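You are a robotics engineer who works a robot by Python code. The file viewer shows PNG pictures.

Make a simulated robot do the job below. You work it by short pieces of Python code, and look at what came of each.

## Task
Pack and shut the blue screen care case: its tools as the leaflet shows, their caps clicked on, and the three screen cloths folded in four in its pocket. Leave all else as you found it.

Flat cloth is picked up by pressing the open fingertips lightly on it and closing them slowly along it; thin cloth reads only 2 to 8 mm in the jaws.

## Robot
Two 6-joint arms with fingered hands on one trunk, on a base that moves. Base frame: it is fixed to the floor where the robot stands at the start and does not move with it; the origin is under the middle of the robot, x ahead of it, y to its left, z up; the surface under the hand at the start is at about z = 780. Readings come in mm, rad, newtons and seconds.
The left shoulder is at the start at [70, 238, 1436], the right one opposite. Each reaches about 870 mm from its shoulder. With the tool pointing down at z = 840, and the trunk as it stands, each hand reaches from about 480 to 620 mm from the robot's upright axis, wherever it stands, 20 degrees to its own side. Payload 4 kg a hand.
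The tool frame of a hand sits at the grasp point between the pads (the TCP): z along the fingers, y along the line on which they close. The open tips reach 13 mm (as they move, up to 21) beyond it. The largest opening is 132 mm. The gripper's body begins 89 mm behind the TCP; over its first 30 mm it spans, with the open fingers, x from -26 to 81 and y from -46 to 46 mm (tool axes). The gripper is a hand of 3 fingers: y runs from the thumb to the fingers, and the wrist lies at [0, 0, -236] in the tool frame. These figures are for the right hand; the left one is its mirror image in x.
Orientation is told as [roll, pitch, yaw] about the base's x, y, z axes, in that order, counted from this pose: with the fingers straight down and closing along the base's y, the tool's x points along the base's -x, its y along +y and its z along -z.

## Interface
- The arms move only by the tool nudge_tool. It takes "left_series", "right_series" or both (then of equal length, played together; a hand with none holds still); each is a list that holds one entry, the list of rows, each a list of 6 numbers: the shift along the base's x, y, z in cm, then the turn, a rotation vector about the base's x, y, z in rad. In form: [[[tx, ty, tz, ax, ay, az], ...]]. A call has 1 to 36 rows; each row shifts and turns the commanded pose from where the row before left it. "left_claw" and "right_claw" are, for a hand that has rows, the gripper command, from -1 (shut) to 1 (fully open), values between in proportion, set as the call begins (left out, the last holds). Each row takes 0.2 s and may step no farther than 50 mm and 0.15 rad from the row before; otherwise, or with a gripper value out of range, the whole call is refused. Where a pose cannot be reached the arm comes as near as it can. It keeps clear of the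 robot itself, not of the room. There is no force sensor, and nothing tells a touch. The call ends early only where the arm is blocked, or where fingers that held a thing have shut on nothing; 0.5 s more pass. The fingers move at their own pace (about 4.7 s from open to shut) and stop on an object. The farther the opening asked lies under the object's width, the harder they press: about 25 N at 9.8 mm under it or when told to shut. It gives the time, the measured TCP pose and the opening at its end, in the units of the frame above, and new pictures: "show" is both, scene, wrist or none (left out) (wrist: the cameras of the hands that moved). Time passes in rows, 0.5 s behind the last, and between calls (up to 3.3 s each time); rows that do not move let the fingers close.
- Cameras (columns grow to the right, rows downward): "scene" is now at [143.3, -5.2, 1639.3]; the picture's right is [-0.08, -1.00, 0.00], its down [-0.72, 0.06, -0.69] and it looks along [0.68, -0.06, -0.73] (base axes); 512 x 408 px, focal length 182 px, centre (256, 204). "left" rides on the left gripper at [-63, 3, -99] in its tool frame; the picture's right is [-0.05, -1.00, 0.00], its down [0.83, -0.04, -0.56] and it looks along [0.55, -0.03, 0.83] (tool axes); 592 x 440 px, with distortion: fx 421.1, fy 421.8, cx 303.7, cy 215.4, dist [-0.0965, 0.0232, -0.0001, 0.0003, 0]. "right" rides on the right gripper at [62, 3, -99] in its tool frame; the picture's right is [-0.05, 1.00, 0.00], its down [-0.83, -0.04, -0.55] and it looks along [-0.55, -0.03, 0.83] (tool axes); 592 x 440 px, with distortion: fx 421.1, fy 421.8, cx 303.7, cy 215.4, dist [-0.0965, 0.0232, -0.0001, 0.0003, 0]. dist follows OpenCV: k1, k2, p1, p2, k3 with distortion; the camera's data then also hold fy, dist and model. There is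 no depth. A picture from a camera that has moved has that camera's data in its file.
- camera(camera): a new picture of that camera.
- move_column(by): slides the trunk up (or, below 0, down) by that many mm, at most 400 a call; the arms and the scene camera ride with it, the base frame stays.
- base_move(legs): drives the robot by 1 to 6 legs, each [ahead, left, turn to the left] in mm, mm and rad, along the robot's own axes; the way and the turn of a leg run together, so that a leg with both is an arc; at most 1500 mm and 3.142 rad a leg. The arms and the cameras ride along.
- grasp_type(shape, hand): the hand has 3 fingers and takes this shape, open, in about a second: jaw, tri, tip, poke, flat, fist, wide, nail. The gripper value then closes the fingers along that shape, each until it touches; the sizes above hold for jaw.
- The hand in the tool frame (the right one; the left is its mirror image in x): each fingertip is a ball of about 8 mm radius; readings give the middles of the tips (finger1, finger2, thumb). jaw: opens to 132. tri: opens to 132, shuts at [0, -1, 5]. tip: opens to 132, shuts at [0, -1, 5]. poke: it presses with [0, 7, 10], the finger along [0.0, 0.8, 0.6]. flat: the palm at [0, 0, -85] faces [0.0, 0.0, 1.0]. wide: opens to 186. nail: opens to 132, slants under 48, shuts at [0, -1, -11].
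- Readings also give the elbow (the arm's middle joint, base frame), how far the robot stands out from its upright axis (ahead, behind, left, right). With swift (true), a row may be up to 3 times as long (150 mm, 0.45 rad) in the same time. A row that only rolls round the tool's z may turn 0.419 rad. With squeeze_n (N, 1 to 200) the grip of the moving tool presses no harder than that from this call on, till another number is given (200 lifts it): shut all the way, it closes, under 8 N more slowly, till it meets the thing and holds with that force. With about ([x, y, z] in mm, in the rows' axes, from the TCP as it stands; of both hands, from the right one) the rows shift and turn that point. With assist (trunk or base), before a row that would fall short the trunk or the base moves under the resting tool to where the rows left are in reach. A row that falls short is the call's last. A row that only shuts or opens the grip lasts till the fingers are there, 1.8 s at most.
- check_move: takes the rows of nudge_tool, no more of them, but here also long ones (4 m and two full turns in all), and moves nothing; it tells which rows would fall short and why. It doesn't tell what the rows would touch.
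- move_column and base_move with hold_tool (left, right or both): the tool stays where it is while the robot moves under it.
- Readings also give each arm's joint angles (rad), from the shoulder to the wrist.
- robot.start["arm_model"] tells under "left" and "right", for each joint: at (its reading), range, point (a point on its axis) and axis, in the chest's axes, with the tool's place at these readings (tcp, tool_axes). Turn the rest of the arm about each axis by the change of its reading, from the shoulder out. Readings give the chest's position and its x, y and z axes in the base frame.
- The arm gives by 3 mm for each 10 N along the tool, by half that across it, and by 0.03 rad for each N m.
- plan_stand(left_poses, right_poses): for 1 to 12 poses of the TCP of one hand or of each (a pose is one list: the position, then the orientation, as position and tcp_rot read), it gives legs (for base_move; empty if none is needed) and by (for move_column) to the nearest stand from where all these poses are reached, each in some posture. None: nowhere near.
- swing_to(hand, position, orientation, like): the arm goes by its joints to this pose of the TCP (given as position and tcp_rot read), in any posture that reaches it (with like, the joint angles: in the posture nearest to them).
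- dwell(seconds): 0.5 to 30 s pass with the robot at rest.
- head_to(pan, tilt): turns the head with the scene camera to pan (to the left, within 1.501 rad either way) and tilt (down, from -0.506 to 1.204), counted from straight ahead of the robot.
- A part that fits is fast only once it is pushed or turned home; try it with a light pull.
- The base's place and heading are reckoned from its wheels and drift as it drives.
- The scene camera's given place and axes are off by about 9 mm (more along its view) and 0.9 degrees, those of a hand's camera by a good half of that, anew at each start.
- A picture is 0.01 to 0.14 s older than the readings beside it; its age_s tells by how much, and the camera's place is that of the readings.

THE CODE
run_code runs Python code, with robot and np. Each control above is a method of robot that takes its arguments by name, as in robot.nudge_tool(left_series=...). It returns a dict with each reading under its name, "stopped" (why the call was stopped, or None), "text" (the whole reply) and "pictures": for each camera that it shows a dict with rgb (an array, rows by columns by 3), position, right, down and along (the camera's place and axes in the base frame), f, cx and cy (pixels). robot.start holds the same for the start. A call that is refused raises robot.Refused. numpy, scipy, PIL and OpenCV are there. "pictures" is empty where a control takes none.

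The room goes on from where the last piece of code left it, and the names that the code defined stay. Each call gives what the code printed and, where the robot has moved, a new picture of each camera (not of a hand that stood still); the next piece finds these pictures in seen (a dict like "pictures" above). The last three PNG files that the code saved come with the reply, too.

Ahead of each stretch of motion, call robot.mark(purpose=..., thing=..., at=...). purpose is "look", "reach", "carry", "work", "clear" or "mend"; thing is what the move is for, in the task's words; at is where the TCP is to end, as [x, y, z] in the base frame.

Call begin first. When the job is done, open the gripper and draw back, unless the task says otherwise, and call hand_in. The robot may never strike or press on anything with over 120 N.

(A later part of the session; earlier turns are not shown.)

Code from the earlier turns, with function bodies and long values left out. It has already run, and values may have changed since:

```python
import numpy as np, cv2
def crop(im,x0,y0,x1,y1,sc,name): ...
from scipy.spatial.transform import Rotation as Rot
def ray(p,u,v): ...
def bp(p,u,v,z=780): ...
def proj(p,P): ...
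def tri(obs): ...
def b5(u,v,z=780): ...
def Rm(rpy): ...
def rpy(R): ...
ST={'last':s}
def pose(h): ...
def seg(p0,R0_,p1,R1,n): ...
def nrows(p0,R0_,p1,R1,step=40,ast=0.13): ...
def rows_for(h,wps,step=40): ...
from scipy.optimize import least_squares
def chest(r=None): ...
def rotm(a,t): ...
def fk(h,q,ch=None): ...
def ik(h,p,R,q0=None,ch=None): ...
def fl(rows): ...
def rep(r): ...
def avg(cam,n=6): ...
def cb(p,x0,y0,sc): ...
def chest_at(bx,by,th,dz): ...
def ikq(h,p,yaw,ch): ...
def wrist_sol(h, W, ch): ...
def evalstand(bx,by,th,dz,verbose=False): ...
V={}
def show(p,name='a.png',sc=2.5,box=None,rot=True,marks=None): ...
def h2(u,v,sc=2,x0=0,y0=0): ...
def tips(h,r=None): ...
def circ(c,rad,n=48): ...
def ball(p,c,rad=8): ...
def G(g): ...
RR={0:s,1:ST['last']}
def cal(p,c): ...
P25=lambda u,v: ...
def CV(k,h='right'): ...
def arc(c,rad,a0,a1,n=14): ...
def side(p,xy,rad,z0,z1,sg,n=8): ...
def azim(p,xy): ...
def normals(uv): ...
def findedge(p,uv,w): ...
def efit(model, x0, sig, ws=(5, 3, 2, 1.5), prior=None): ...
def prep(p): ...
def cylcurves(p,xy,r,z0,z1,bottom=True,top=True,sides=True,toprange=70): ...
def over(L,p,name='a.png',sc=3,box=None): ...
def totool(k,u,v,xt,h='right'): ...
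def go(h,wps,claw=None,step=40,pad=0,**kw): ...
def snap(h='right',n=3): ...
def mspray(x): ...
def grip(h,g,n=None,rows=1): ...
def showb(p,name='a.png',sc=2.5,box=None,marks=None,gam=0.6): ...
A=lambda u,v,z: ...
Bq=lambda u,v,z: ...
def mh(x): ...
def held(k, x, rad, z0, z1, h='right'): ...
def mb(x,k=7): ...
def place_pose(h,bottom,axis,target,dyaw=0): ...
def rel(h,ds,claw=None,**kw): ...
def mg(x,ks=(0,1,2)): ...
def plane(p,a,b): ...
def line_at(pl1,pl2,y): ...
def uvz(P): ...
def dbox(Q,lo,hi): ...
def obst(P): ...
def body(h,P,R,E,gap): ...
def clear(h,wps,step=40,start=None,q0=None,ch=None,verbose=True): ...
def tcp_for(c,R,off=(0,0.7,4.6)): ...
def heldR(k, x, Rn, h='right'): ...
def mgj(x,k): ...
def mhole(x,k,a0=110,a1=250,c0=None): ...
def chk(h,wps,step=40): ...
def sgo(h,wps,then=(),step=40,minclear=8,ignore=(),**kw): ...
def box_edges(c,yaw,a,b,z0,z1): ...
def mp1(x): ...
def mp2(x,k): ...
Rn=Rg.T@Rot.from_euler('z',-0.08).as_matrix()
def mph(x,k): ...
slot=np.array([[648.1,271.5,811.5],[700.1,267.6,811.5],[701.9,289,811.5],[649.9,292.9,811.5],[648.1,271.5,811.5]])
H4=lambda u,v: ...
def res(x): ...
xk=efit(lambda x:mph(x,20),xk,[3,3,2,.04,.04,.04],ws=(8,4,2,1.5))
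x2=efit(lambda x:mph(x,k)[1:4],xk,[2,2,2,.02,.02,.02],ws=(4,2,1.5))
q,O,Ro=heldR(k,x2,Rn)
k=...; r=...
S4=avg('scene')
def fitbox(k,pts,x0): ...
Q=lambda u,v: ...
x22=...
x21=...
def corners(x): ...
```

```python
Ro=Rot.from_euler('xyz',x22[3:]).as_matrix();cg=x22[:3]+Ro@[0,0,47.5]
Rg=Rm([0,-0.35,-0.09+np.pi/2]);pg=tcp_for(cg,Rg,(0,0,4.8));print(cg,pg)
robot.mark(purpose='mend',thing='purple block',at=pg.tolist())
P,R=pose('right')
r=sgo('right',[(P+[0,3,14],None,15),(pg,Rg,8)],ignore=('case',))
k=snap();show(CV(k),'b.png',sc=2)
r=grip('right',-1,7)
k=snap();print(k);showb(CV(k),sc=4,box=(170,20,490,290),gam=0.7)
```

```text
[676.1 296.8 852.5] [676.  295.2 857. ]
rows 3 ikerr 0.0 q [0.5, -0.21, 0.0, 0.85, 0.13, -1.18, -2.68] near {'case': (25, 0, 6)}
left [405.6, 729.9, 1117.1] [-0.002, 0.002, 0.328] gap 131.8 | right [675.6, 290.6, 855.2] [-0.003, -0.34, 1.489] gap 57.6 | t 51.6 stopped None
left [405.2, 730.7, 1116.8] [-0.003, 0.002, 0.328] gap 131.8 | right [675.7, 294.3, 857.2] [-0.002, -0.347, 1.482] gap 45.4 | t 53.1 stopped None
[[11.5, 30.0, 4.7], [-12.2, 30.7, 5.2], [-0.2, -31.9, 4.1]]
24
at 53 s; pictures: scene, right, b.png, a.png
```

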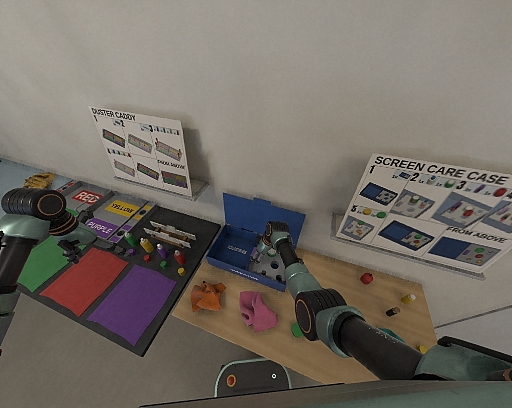

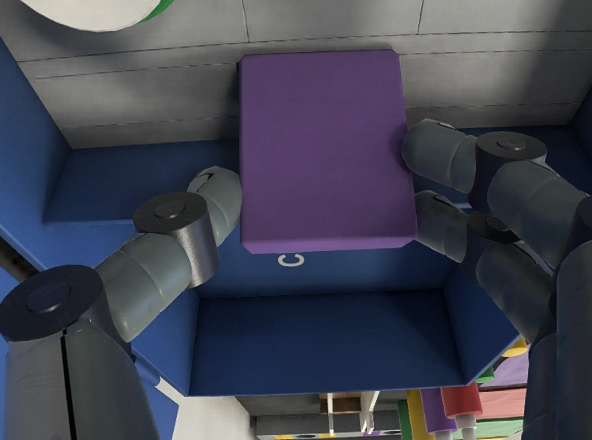

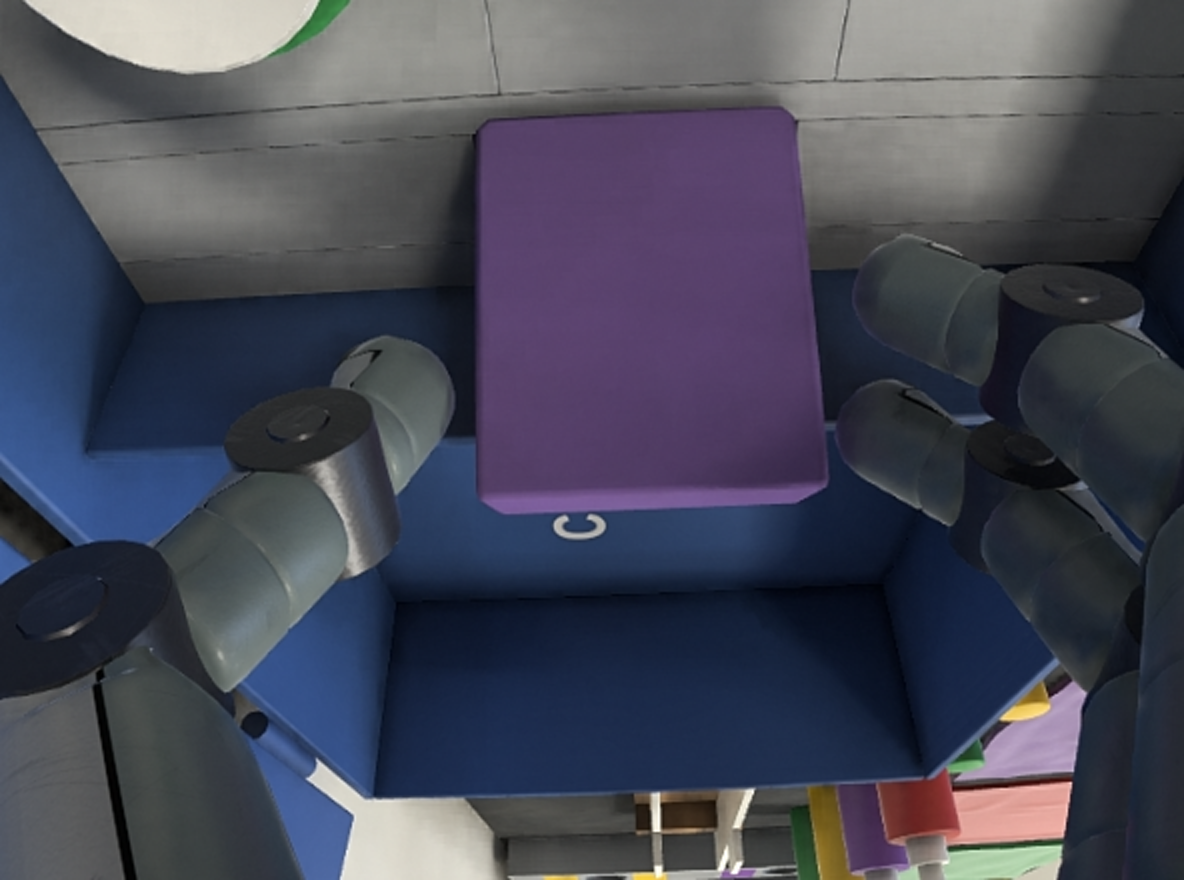

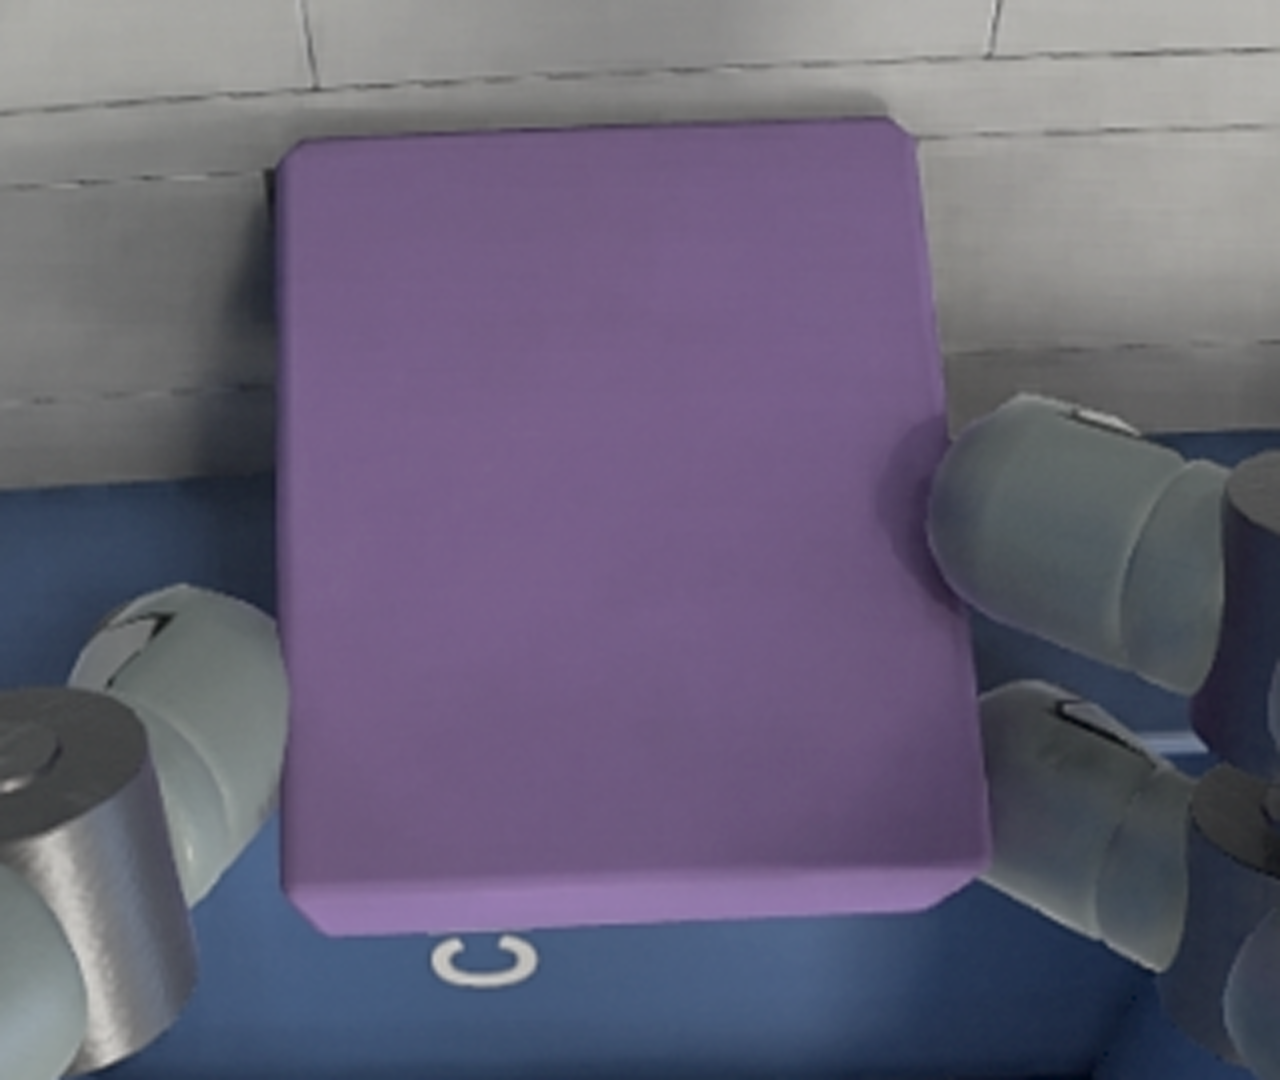

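```python
def bedges(x,a,b,H):
    Ro=Rot.from_euler('xyz',x[3:6]).as_matrix();E=box_edges([0,0],0,a,b,0,H);return {n:x[:3]+c@Ro.T for n,c in E.items()}
def mst(x):
    E=bedges(x,x[6],x[7],x[8])
    return [(CV(22),E[n]) for n in('botR','vFR','vBR','topR')]+[(CV(23),E[n]) for n in('botR','vFR','vBR','topR','topL')]
xs=efit(mst,np.r_[x22,25,9.7,60],[2,2,2,.05,.02,.02,.5,.5,.7],ws=(4,2,1.5));print(xs[:3],np.degrees(xs[3:6]),xs[6:])
def m24(x,k=24):
    E=bedges(x,*xs[6:]);return [(CV(k),E['botR']),(CV(k),E['topR']),(CV(k),E['topL']),(CV(k),E['vFR'][:4]),(CV(k),E['vFR'][8:]),(CV(k),E['vBR'][:6])]
x24=efit(m24,xs[:6],[2,2,2,.05,.02,.02],ws=(6,3,1.5));print(x24[:3],np.degrees(x24[3:6]))
print(corners(x24))
Ro=Rot.from_euler('xyz',x24[3:]).as_matrix();print((tips('right')-x24[:3])@Ro)
H5=lambda u,v:h2(u,v,4,170,20)
print([bp(CV(24),*H5(*u),811.3) for u in((988,58),(317,89),(265,171),(920,138),(950,353),(250,387))])
over(m24(x24),CV(24),sc=4,box=(170,20,490,290))
```

```text
rms 0.64
[674.8 280.7 807.2] [-20.5  -0.1  -5.2] [25.1 10.7 61.2]
rms 0.7
[674.1 285.2 802.7] [-23.2   0.5  -5.4]
[[648.4 278.7 806.8]
 [650.  296.4 799.1]
 [698.2 274.  806.3]
 [699.8 291.8 798.7]
 [651.1 302.1 861.9]
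 [652.7 319.9 854.3]
 [700.9 297.5 861.5]
 [702.5 315.2 853.9]]
[[-29.6 -18.2  42.1]
 [-30.5  -0.5  57.9]
 [ 32.2 -10.   51.2]]
[array([642.6, 276.2, 811.3]), array([694.5, 270.9, 811.3]), array([700.4, 277.4, 811.3]), array([647.7, 282.6, 811.3]), array([644.3, 305.3, 811.3]), array([707.7, 299.1, 811.3])]
at 53 s; pictures: a.png
```

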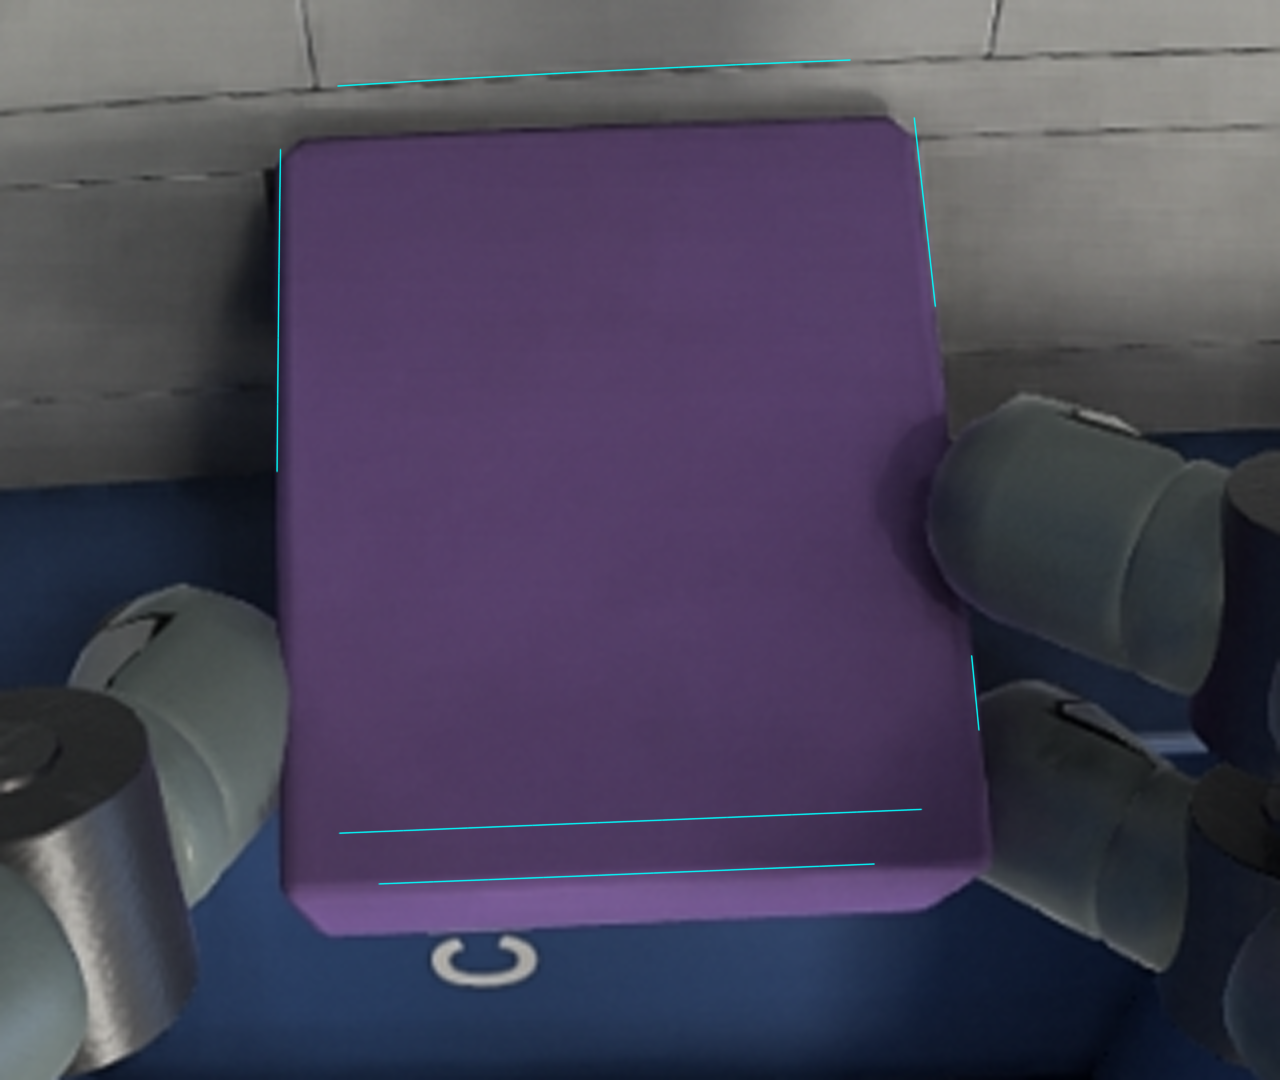

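```python
print('23',[bp(CV(23),*h2(*u),811.3) for u in((836,79),(498,93))])
print('far wall corners 22',[bp(CV(22),*Q(*u),858) for u in((438,880),(1028,850))])
print('far wall corners 23',[bp(CV(23),*h2(*u),858) for u in((373,797),(925,778))])
print('far wall corners 24',[bp(CV(24),*u,858) for u in((191,395),(466,385))])
print('div top',tri([(CV(20),*(68,179)),(CV(22),*Q(108,595))]),[bp(CV(23),*h2(88,455),z) for z in(846,848,850)],bp(CV(23),*h2(147,303),811.3))
for kk in(20,21,22,23,24):print(kk,V[kk]['position'],RR[kk]['right_position'],RR[kk]['robot x, y, heading'])
S5=avg('scene');crop(S5['rgb'],200,185,320,300,8,'a.png');crop(S4['rgb'],200,185,320,300,8,'b.png')
```

```text
23 [array([642. , 277.2, 811.3]), array([694.7, 272. , 811.3])]
far wall corners 22 [array([793.7, 501.6, 858. ]), array([595.9, 510.4, 858. ])]
far wall corners 23 [array([798.8, 510.4, 858. ]), array([597. , 530.6, 858. ])]
far wall corners 24 [array([794. , 503.1, 858. ]), array([597.1, 524.5, 858. ])]
div top (array([777.5, 300. , 844.3]), [0.1, 0.1]) [array([777.4, 307.9, 846. ]), array([774.9, 305.4, 848. ]), array([772.3, 302.9, 850. ])] [775.2 304.8 811.3]
20 [664.3 182.6 943.8] [675.0, 279.1, 879.2] [111.5, 155.9, 0.33]
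21 [663.2 182.5 906. ] [675.6, 278.9, 841.2] [111.6, 155.9, 0.33]
22 [663.6 181.8 905.3] [676.1, 278.1, 840.6] [111.5, 155.9, 0.33]
23 [663.5 202.7 928.7] [675.6, 290.6, 855.2] [111.5, 155.7, 0.33]
24 [663.4 203.  928.7] [675.7, 294.3, 857.2] [111.5, 155.9, 0.33]
at 53 s; pictures: a.png, b.png
```

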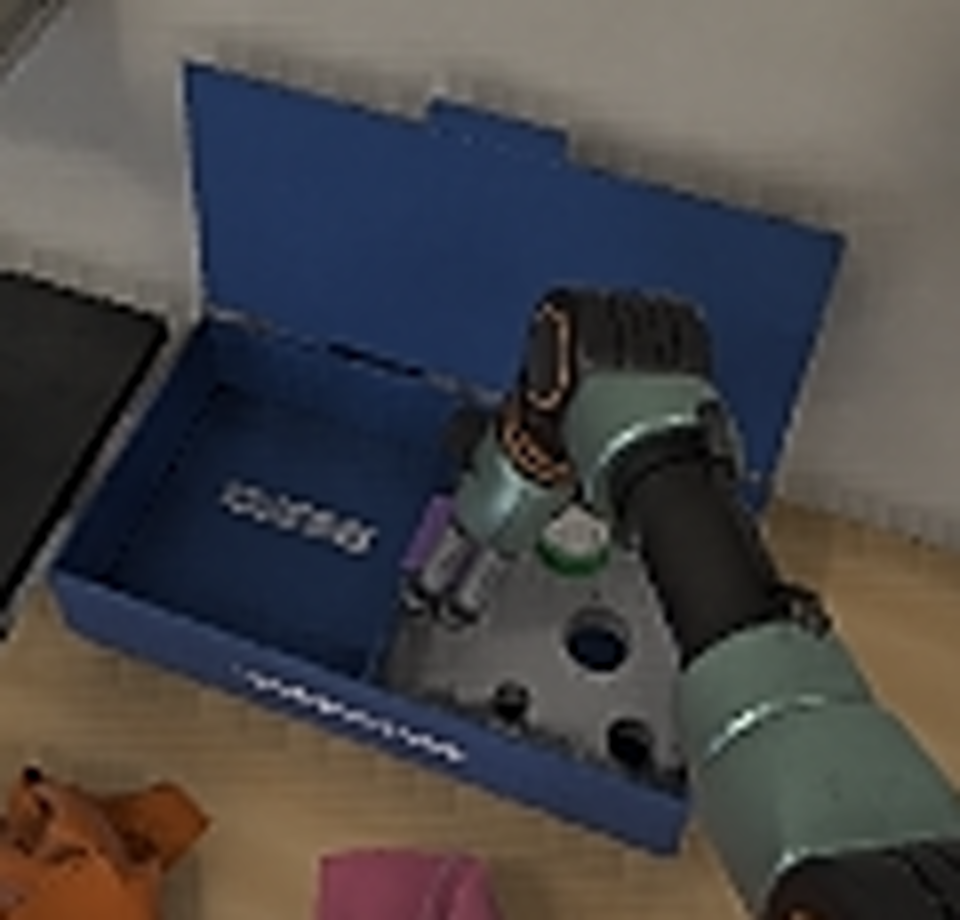

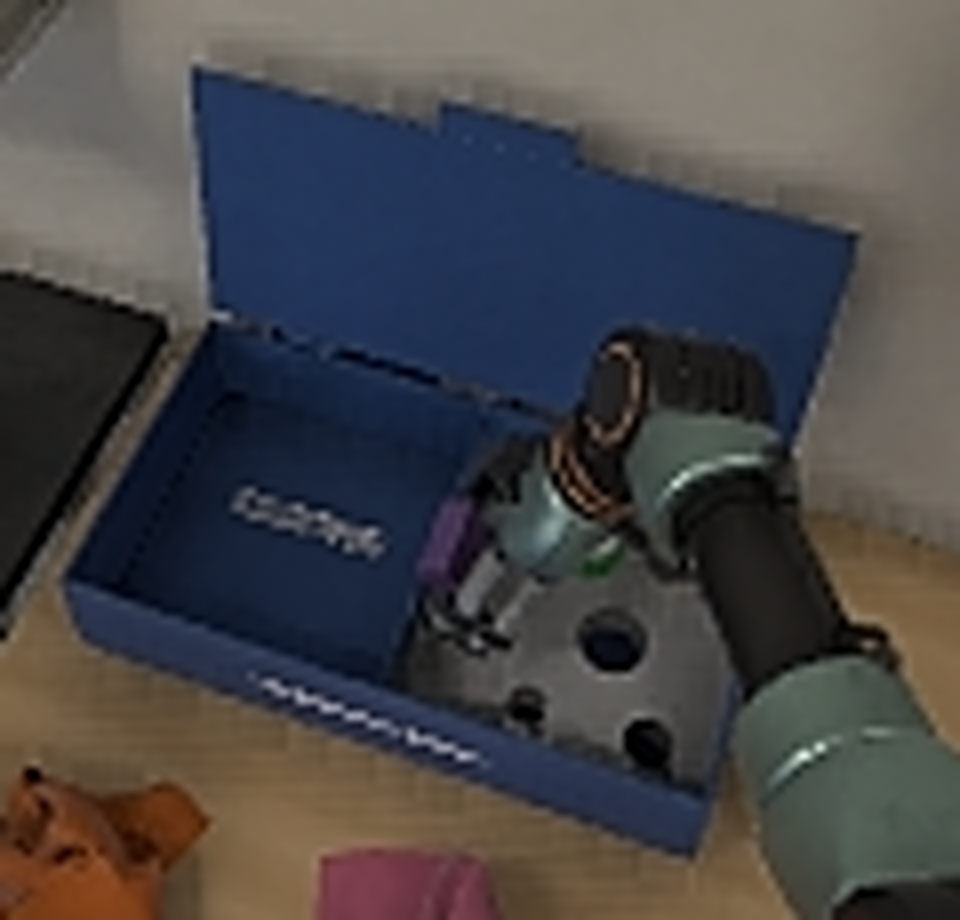

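```python
RR[23]=RR[24]
x23=fitbox(23,[([25,-9.9,0],h2(477,121)),([-25,-9.9,0],h2(795,106)),([25,-9.9,60],h2(477,498)),([-25,-9.9,60],h2(828,482)),([25,9.9,60],h2(499,514)),([-25,9.9,60],h2(799,503))],[675,287,808,-0.4,0,-0.09])
x24=fitbox(24,[([25,-9.9,0],H5(281,141)),([-25,-9.9,0],H5(914,116)),([25,-9.9,60],H5(282,890)),([-25,-9.9,60],H5(993,862)),([25,9.9,60],H5(322,937)),([-25,9.9,60],H5(933,909))],[675,287,808,-0.4,0,-0.09])
print(corners(x24))
Ro=Rot.from_euler('xyz',x24[3:]).as_matrix();print((tips('right')-x24[:3])@Ro)
```

```text
[674.7 286.7 808.8] [-24.6   0.1  -5.7] [ 0.3 -0.2 -1.1  0.5 -0.2 -0.2  0.4  1.1 -0.4 -0.6  1.1 -0.8]
[674.4 286.4 808.1] [-22.9  -0.4  -6.6] [ 0.3  0.2 -0.4  0.2 -0.3  0.5  0.5  0.2 -0.4 -0.9  0.4 -0.2]
[[648.5 280.4 811.7]
 [650.6 298.2 804.2]
 [698.2 274.7 812. ]
 [700.2 292.5 804.5]
 [650.8 303.6 867. ]
 [652.9 321.4 859.4]
 [700.5 297.9 867.3]
 [702.6 315.7 859.8]]
[[-29.1 -17.7  36.9]
 [-30.3  -0.   52.6]
 [ 32.6  -8.   45.7]]
at 53 s; pictures: none, as the robot has not moved
```

```python
print(tips('right'))
print('div base front',bp(CV(24),*H5(1200,432),811.3),'back',bp(CV(24),*H5(100,484),811.3))
for z in(840,844,848,852,856):print(z,bp(CV(24),*H5(1170,736),z),bp(CV(24),*H5(1170,752),z))
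print('22 base',bp(CV(22),*Q(930,370),811.3));
for z in(840,844,848,852):print(z,bp(CV(22),*Q(975,564),z),bp(CV(22),*Q(975,572),z))
print(RR[22]['text']);print(ST['last']['text'])
```

```text
[[645.  287.8 848.8]
 [646.3 310.2 856.4]
 [707.6 293.  853.5]]
div base front [619.6 318.6 811.3] back [725.3 308.2 811.3]
840 [628.2 328.  840. ] [627.8 330.5 840. ]
844 [630.  322.4 844. ] [629.6 324.8 844. ]
848 [631.8 316.9 848. ] [631.5 319.2 848. ]
852 [633.7 311.4 852. ] [633.3 313.5 852. ]
856 [635.5 305.8 856. ] [635.2 307.9 856. ]
22 base [640.7 308.2 811.3]
840 [636.7 324.9 840. ] [636.2 328.1 840. ]
844 [638.7 316.4 844. ] [638.2 319.4 844. ]
848 [640.6 307.8 848. ] [640.2 310.7 848. ]
852 [642.6 299.3 852. ] [642.3 301.9 852. ]
clock: 50.5
left_position: [405.0, 730.8, 1116.8]
left_tcp_rot: [-0.002, 0.002, 0.328]
left_finger_gap: 131.8
left_shape: jaw
left_fingertips: [[-11.8, 74.6, 5.1], [11.8, 73.7, 5.3], [-0.2, -75.2, 4.0]]
left_joint angles: [0.305, 0.829, 0.0, 1.773, 0.89, -2.007, 1.735]
left_elbow: [116.0, 658.0, 1239.0]
right_position: [676.1, 278.1, 840.6]
right_tcp_rot: [0.0, -0.419, 1.482]
right_finger_gap: 57.9
right_shape: jaw
right_fingertips: [[12.1, 37.4, 5.4], [-11.8, 37.2, 5.1], [0.6, -38.7, 4.2]]
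right_joint angles: [0.44, -0.152, 0.0, 0.883, 0.258, -1.141, -2.759]
right_elbow: [395.0, 52.0, 1162.0]
right joints allow a turn about the tool's z of: [5.76, -0.175]
trunk travel left (down, up): [-882.0, 58.0]
robot x, y, heading: [111.5, 155.9, 0.33]
stands out: [630.0, 260.0, 550.0, 300.0]
chest position: [117.3, 159.1, 1435.7]
chest axes: [[0.9465, 0.3226, -0.0025], [-0.3226, 0.9465, -0.0012], [0.002, 0.0019, 1.0]]
head pan, tilt: [-0.086, 0.812]
clock: 53.1
left_position: [405.2, 730.7, 1116.8]
left_tcp_rot: [-0.003, 0.002, 0.328]
left_finger_gap: 131.8
left_shape: jaw
left_fingertips: [[-11.8, 74.6, 5.1], [11.8, 73.7, 5.3], [-0.2, -75.2, 4.0]]
left_joint angles: [0.305, 0.829, 0.0, 1.773, 0.89, -2.007, 1.735]
left_elbow: [117.0, 658.0, 1239.0]
right_position: [675.7, 294.3, 857.2]
right_tcp_rot: [-0.002, -0.347, 1.482]
right_finger_gap: 45.4
right_shape: jaw
right_fingertips: [[11.5, 30.0, 4.7], [-12.2, 30.7, 5.2], [-0.2, -31.9, 4.1]]
right_joint angles: [0.473, -0.209, 0.0, 0.892, 0.126, -1.203, -2.679]
right_elbow: [396.0, 72.0, 1171.0]
right joints allow a turn about the tool's z of: [5.585, -0.175]
trunk travel left (down, up): [-882.0, 58.0]
robot x, y, heading: [111.5, 155.9, 0.33]
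stands out: [640.0, 260.0, 550.0, 300.0]
chest position: [117.3, 159.1, 1435.7]
chest axes: [[0.9466, 0.3225, -0.0025], [-0.3225, 0.9466, -0.0012], [0.002, 0.0019, 1.0]]
head pan, tilt: [-0.086, 0.812]
at 53 s; pictures: none, as the robot has not moved
```

```python
def carry_to(h,O_old,R_old,O_new,R_new):
    P,R=pose(h);D=R_new@R_old.T;return np.array(O_new)+D@(P-O_old),D@R
Ro=Rot.from_euler('xyz',x24[3:]).as_matrix();Eo=x24[:3]+Ro@[0,9.9,0]
Rb=lambda th:Rot.from_euler('xyz',[-np.radians(th),0,-0.099]).as_matrix()
w1=carry_to('right',Eo,Ro,[676.1,300.6,807.6],Rb(14));w2=carry_to('right',Eo,Ro,[676.1,301.2,805.5],Rb(7));w3=carry_to('right',Eo,Ro,[676.1,301.4,802],Rb(0))
print(w1[0],w3[0],rpy(w3[1]))
wm=carry_to('right',Eo,Ro,[675.9,297.8,806.6],Rb(18.5))
r=sgo('right',[wm,w1,w2,w3],then=[(w3[0]-[0,0,17],None)],ignore=('case',),pad=1)
k=snap();print(k,r['right_fingertips']);showb(CV(k),sc=2.4,gam=0.7)
```

```text
[675.9 291.3 859.8] [674.7 279.8 850.4] [-0.  -0.7  1.5]
rows 5 ikerr 11.4 q [0.38, -0.06, 0.0, 0.85, 0.69, -1.01, -3.0] near {'case': (-9, 4, 5)}
Traceback (most recent call last):
  File "code53", line 9, in <module>
    r=sgo('right',[wm,w1,w2,w3],then=[(w3[0]-[0,0,17],None)],ignore=('case',),pad=1)
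  File "code37", line 8, in sgo
    if 'every row is in reach' not in t or bad: raise RuntimeError('NOT MOVED: '+t+str(bad))
                                                ^^^^^^^^^^^^^^^^^^^^^^^^^^^^^^^^^^^^^^^^^^^^
RuntimeError: NOT MOVED: right hand would fall short: row 5 (row 5: joint 6 at its end (1 is at the shoulder); short by 11.0 mm and 0.017 rad; another posture of the arm reaches the last pose; with assist the robot looks for a place from which the rows are in reach){}
at 53 s; pictures: scene
```

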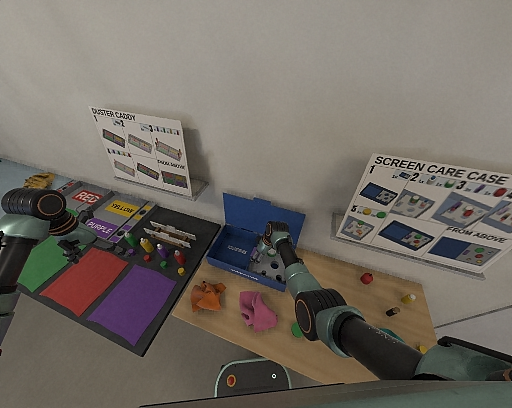

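```python
for dz in(0,4,8): print(dz,chk('right',[wm,w1,w2,(w3[0]-[0,0,dz],w3[1])]))
r=sgo('right',[wm,w1,w2,w3],ignore=('case',),pad=1)
k=snap();print(k,r['right_fingertips'],r['right_joint angles']);showb(CV(k),sc=2.4,gam=0.7)
```

```text
0 every row is in reach
4 right hand would fall short: row 4 (row 4: joint 6 at its end (1 is at the shoulder); short by 3.0 mm and 0.035 rad; another posture of the arm reaches the last pose; with assist the robot looks for a place from which the rows are in reach)
8 right hand would fall short: row 4 (row 4: joint 6 at its end (1 is at the shoulder); short by 5.0 mm and 0.035 rad; another posture of the arm reaches the last pose; with assist the robot looks for a place from which the rows are in reach)
rows 4 ikerr 5.0 q [0.37, -0.06, 0.0, 0.91, 0.7, -1.05, -3.0] near {'case': (8, 3, 5)}
left [404.7, 731.1, 1116.7] [-0.003, 0.002, 0.328] gap 131.8 | right [674.5, 281.6, 853.3] [-0.005, -0.73, 1.491] gap 43.8 | t 54.6 stopped None
25 [[12.1, 26.9, 5.4], [-12.2, 32.1, 4.8], [0.3, -30.5, 3.3]] [0.358, -0.056, 0.0, 0.932, 0.703, -1.061, -3.002]
at 55 s; pictures: scene, right, a.png
```

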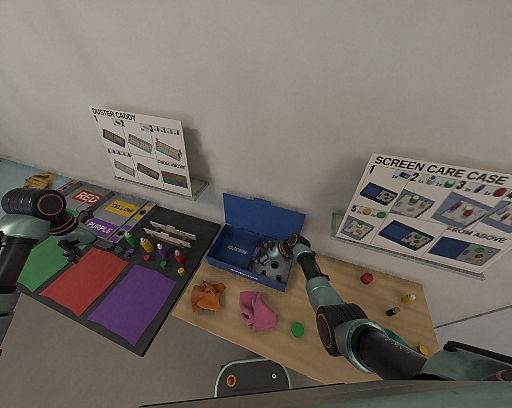

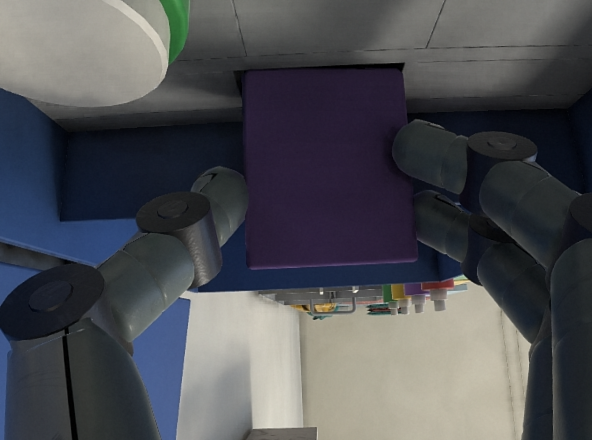

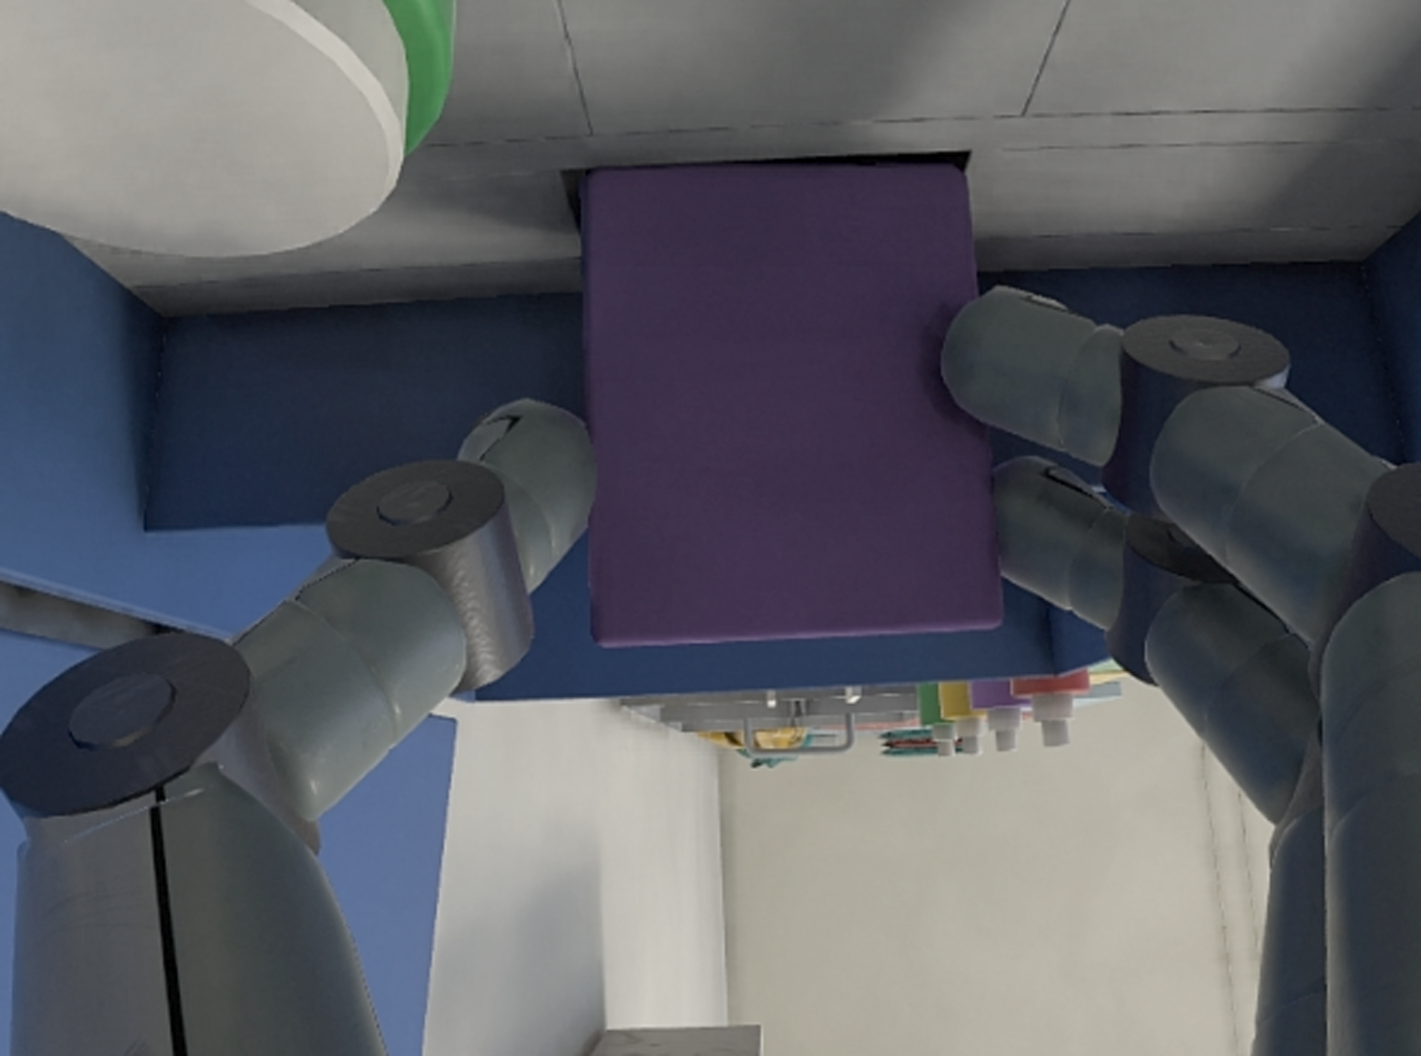

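```python
H6=lambda u,v:h2(u,v,2.4)
x25=fitbox(25,[([25,-9.9,0],H6(585,169)),([-25,-9.9,0],H6(964,163)),([25,-9.9,60],H6(593,646)),([-25,-9.9,60],H6(1004,626))],[675,291,806,-0.1,0,-0.09])
print(corners(x25))
print([bp(CV(25),*H6(*u),811.3) for u in((971,151),(560,171),(1026,114),(592,133))])
Ro=Rot.from_euler('xyz',x25[3:]).as_matrix();print((tips('right')-x25[:3])@Ro)
showb(CV(25),sc=6,box=(220,45,420,125),gam=0.55)
```

```text
[674.5 291.8 810.3] [-7.3 -0.7 -9.9] [-1.2  0.2  0.9  0.6  0.3 -0.6  0.1 -0.1]
[[648.2 286.6 811.3]
 [651.6 305.6 808.8]
 [697.5 278.  811.9]
 [700.8 297.  809.4]
 [648.9 294.3 870.8]
 [652.2 313.2 868.3]
 [698.1 285.7 871.4]
 [701.4 304.7 868.9]]
[array([647.9, 283.4, 811.3]), array([700.6, 278.5, 811.3]), array([641.9, 276.6, 811.3]), array([694.5, 271.5, 811.3])]
[[-24.2 -21.7  28.5]
 [-30.8  -6.8  47.3]
 [ 32.4 -10.4  39. ]]
at 55 s; pictures: a.png
```

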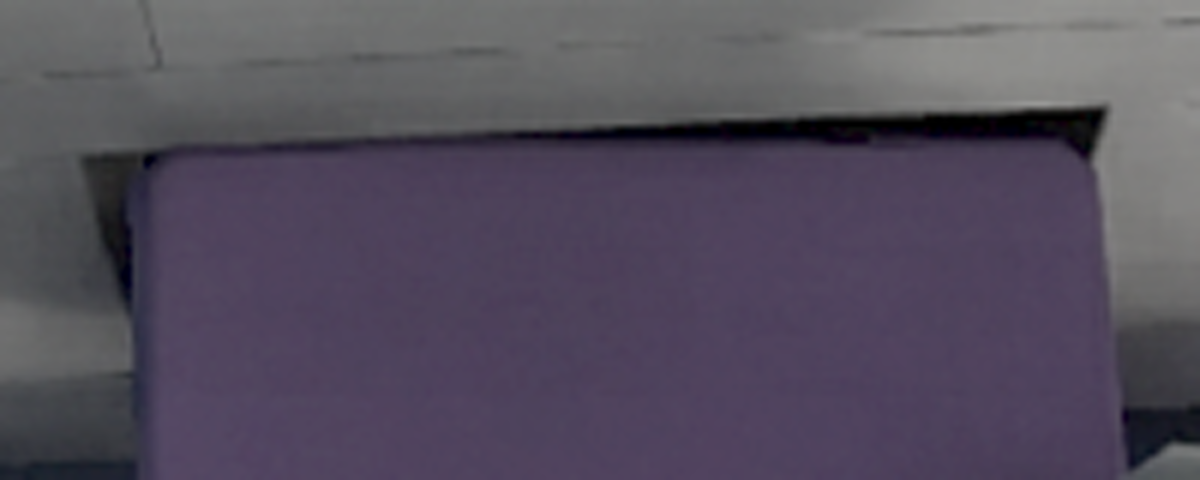

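```python
P,R=pose('right')
r=go('right',[(P+[0,-4.5,0],Rm([-0.005,-0.715,1.487]),2.5)])
k=snap();showb(CV(k),'b.png',sc=2,gam=0.7)
r=grip('right',G(58));k=snap();print(k);showb(CV(k),sc=2,gam=0.7)
```

```text
left [404.7, 730.8, 1116.8] [-0.002, 0.002, 0.328] gap 131.8 | right [674.3, 276.8, 853.5] [-0.007, -0.716, 1.492] gap 42.9 | t 55.3 stopped None
left [405.0, 730.8, 1116.8] [-0.002, 0.002, 0.328] gap 131.8 | right [673.9, 275.9, 851.3] [-0.004, -0.712, 1.489] gap 57.6 | t 56.6 stopped None
[[11.9, 35.9, 4.7], [-12.3, 37.4, 5.3], [0.6, -38.2, 4.0]]
27
at 57 s; pictures: scene, right, b.png, a.png
```

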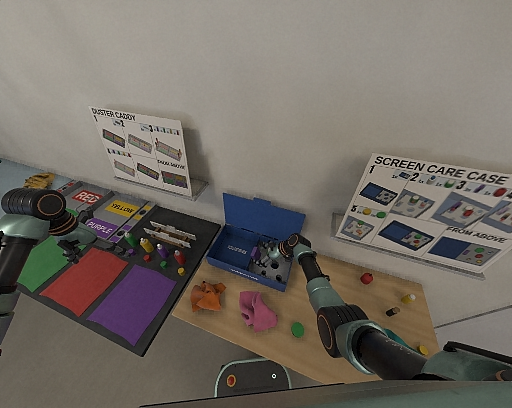

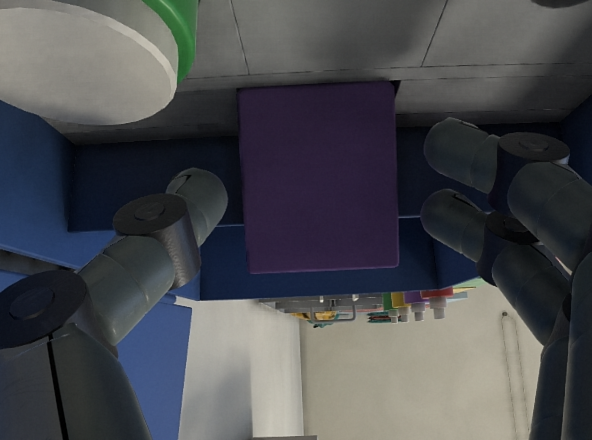

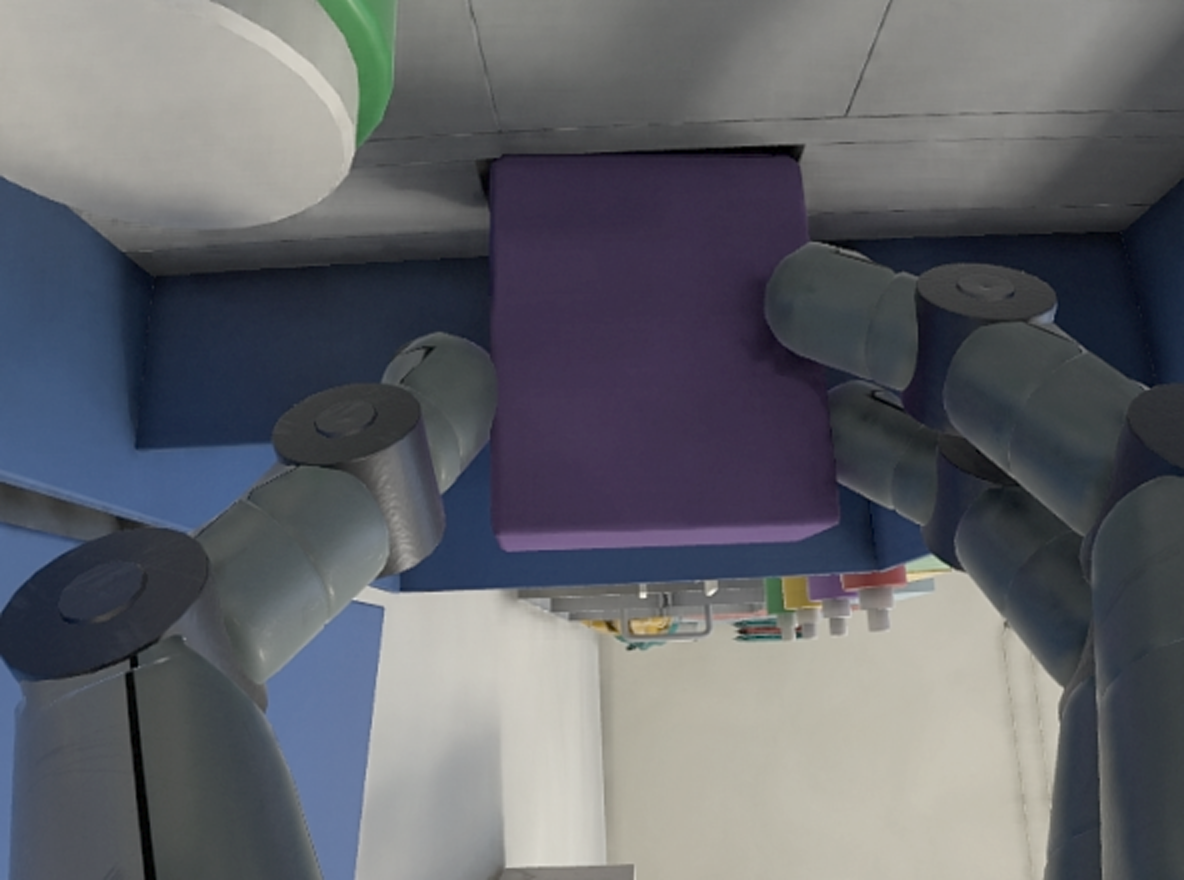

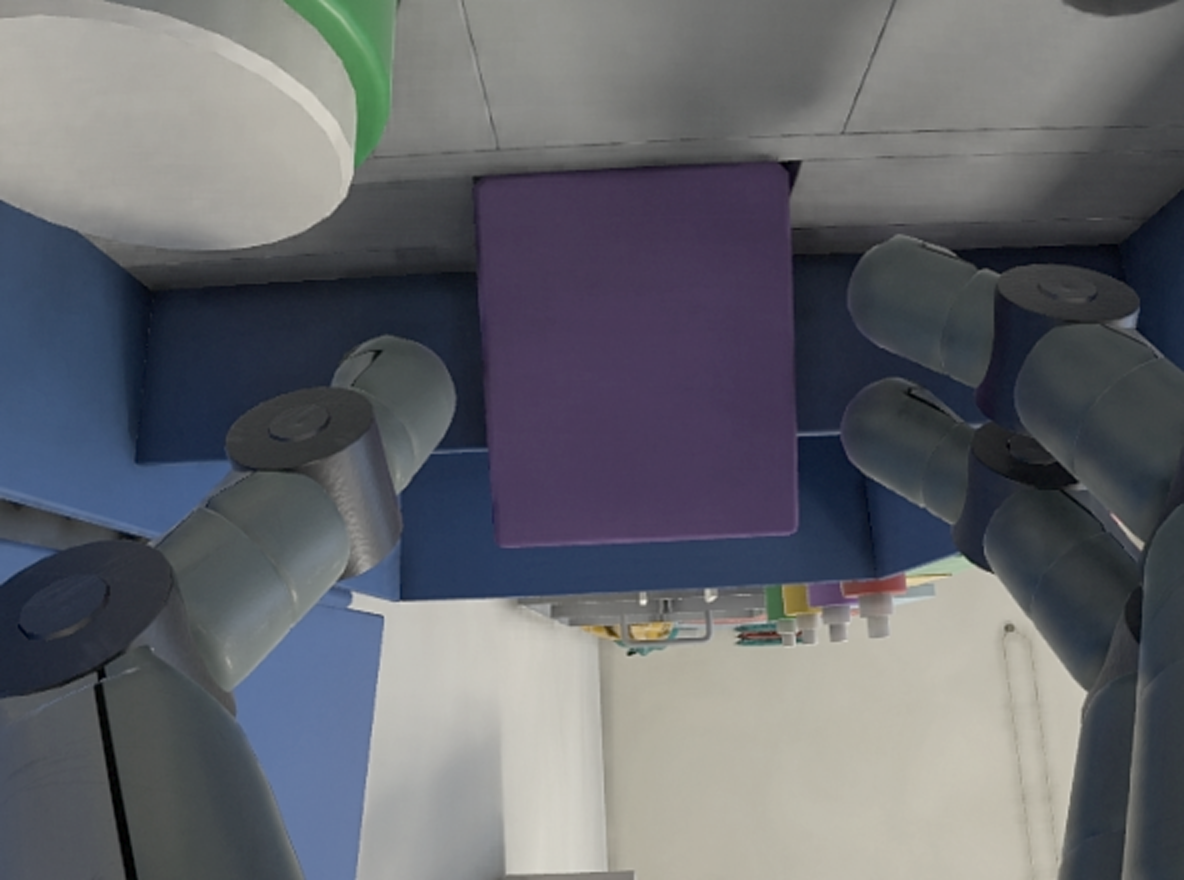

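```python
x27=fitbox(27,[([25,-9.9,0],h2(476,179)),([-25,-9.9,0],h2(788,162)),([25,-9.9,60],h2(497,548)),([-25,-9.9,60],h2(799,534))],[675,289,808,-0.3,0,-0.09])
print(corners(x27))
print([bp(CV(27),*h2(*u),811.3) for u in((801,160),(473,178),(844,133),(497,149))])
x26=fitbox(26,[([25,-9.9,0],h2(492,157)),([-25,-9.9,0],h2(799,156)),([25,-9.9,60],h2(495,534)),([-25,-9.9,60],h2(839,521)),([25,9.9,60],h2(503,551)),([-25,9.9,60],h2(797,541))],[675,289,808,0,0,-0.09]);print(corners(x26))
def mj(x,k=17):
    p=CV(k);a=azim(p,x[:2]);return [(p,arc([*x[:2],x[2]],20.3,a+110,a+250)),(p,arc([*x[:2],x[2]+7.5],20.3,a-75,a+75))]
print('jar shoulder',efit(mj,[722.8,219.3,829],[3,3,4]))
def ms(x,k=17):
    p=CV(k);a=azim(p,x[:2]);return [(p,arc([*x[:2],x[2]],8.8,a+110,a+250)),(p,arc([*x[:2],x[2]+16.6],8.8,a-75,a+75))]
print('spray shoulder',efit(lambda x:ms(x,17)+ms(x,10),[716.5,151,834],[3,3,4]))
showb(CV(27),sc=6,box=(220,60,420,140),gam=0.5)
```

```text
[676.  289.5 808.4] [-20.7   0.1  -4.9] [-0.3 -0.1 -0.1  0.3  0.1 -0.3  0.3  0.1]
[[650.3 282.6 811.9]
 [651.9 300.7 805. ]
 [700.1 278.3 811.8]
 [701.7 296.3 804.9]
 [652.3 303.7 868. ]
 [653.8 321.8 861.1]
 [702.1 299.4 867.9]
 [703.6 317.5 861. ]]
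[array([648.1, 283. , 811.3]), array([700.7, 278.6, 811.3]), array([642.1, 276.6, 811.3]), array([694.9, 271.6, 811.3])]
[674.9 292.3 811. ] [ -1.3  -0.4 -11.2] [-0.2 -0.2 -0.5  1.1 -0.2  0.3  0.2  0.7 -0.7 -0.8  1.4 -1.2]
[[648.5 287.6 811.1]
 [652.3 306.6 810.7]
 [697.5 277.9 811.4]
 [701.3 296.9 811. ]
 [648.3 289.  871.1]
 [652.1 308.  870.6]
 [697.4 279.2 871.4]
 [701.2 298.3 871. ]]
rms 0.4
jar shoulder [722.3 219.2 829.9]
rms 1.28
spray shoulder [715.8 152.8 836.9]
at 57 s; pictures: a.png
```

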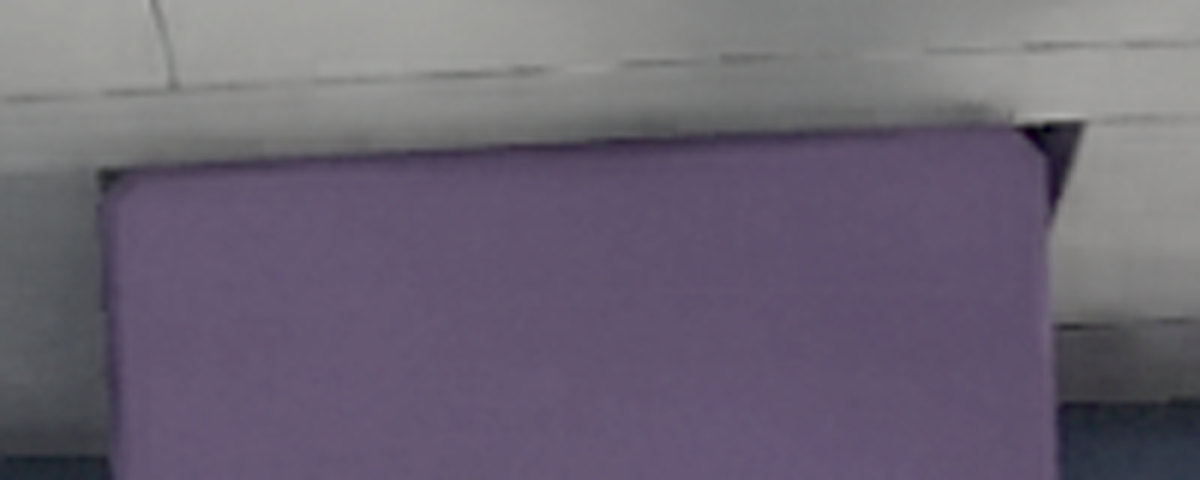

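```python
Rg=Rm([0,-0.42,1.48]);f2=np.array([-12,20,5.])
pre=np.array([677,273,831.5])-Rg@f2;con=np.array([677,281.6,831.5])-Rg@f2
print(pre,con,pre+Rg@[12,20,5],pre+Rg@[0,-21,4])
P,R=pose('right')
r=sgo('right',[(P+[1,-18,0],Rm([0,-0.62,1.485]),20),(pre+[-4,-2,10],Rg,10),(pre,None,6)],then=[(con,None)],claw=G(24),ignore=('case',),pad=1)
print(tips('right'));k=snap();showb(CV(k),'b.png',sc=2,gam=0.7)
```

```text
[695.7 258.2 831.2] [695.7 266.8 831.2] [675.  251.2 821.7] [716.8 258.  827.5]
rows 6 ikerr 0.0 q [0.55, -0.12, 0.0, 0.68, 0.32, -1.06, -2.8] near {'lid': (17, 4, 8), 'case': (2, 5, 6)}
left [405.2, 731.1, 1116.5] [-0.003, 0.002, 0.328] gap 131.8 | right [696.3, 259.1, 831.5] [-0.004, -0.419, 1.485] gap 22.1 | t 58.2 stopped None
[[678.7 251.2 822.9]
 [681.3 273.1 832.9]
 [711.7 257.5 829.2]]
at 58 s; pictures: scene, right, b.png
```

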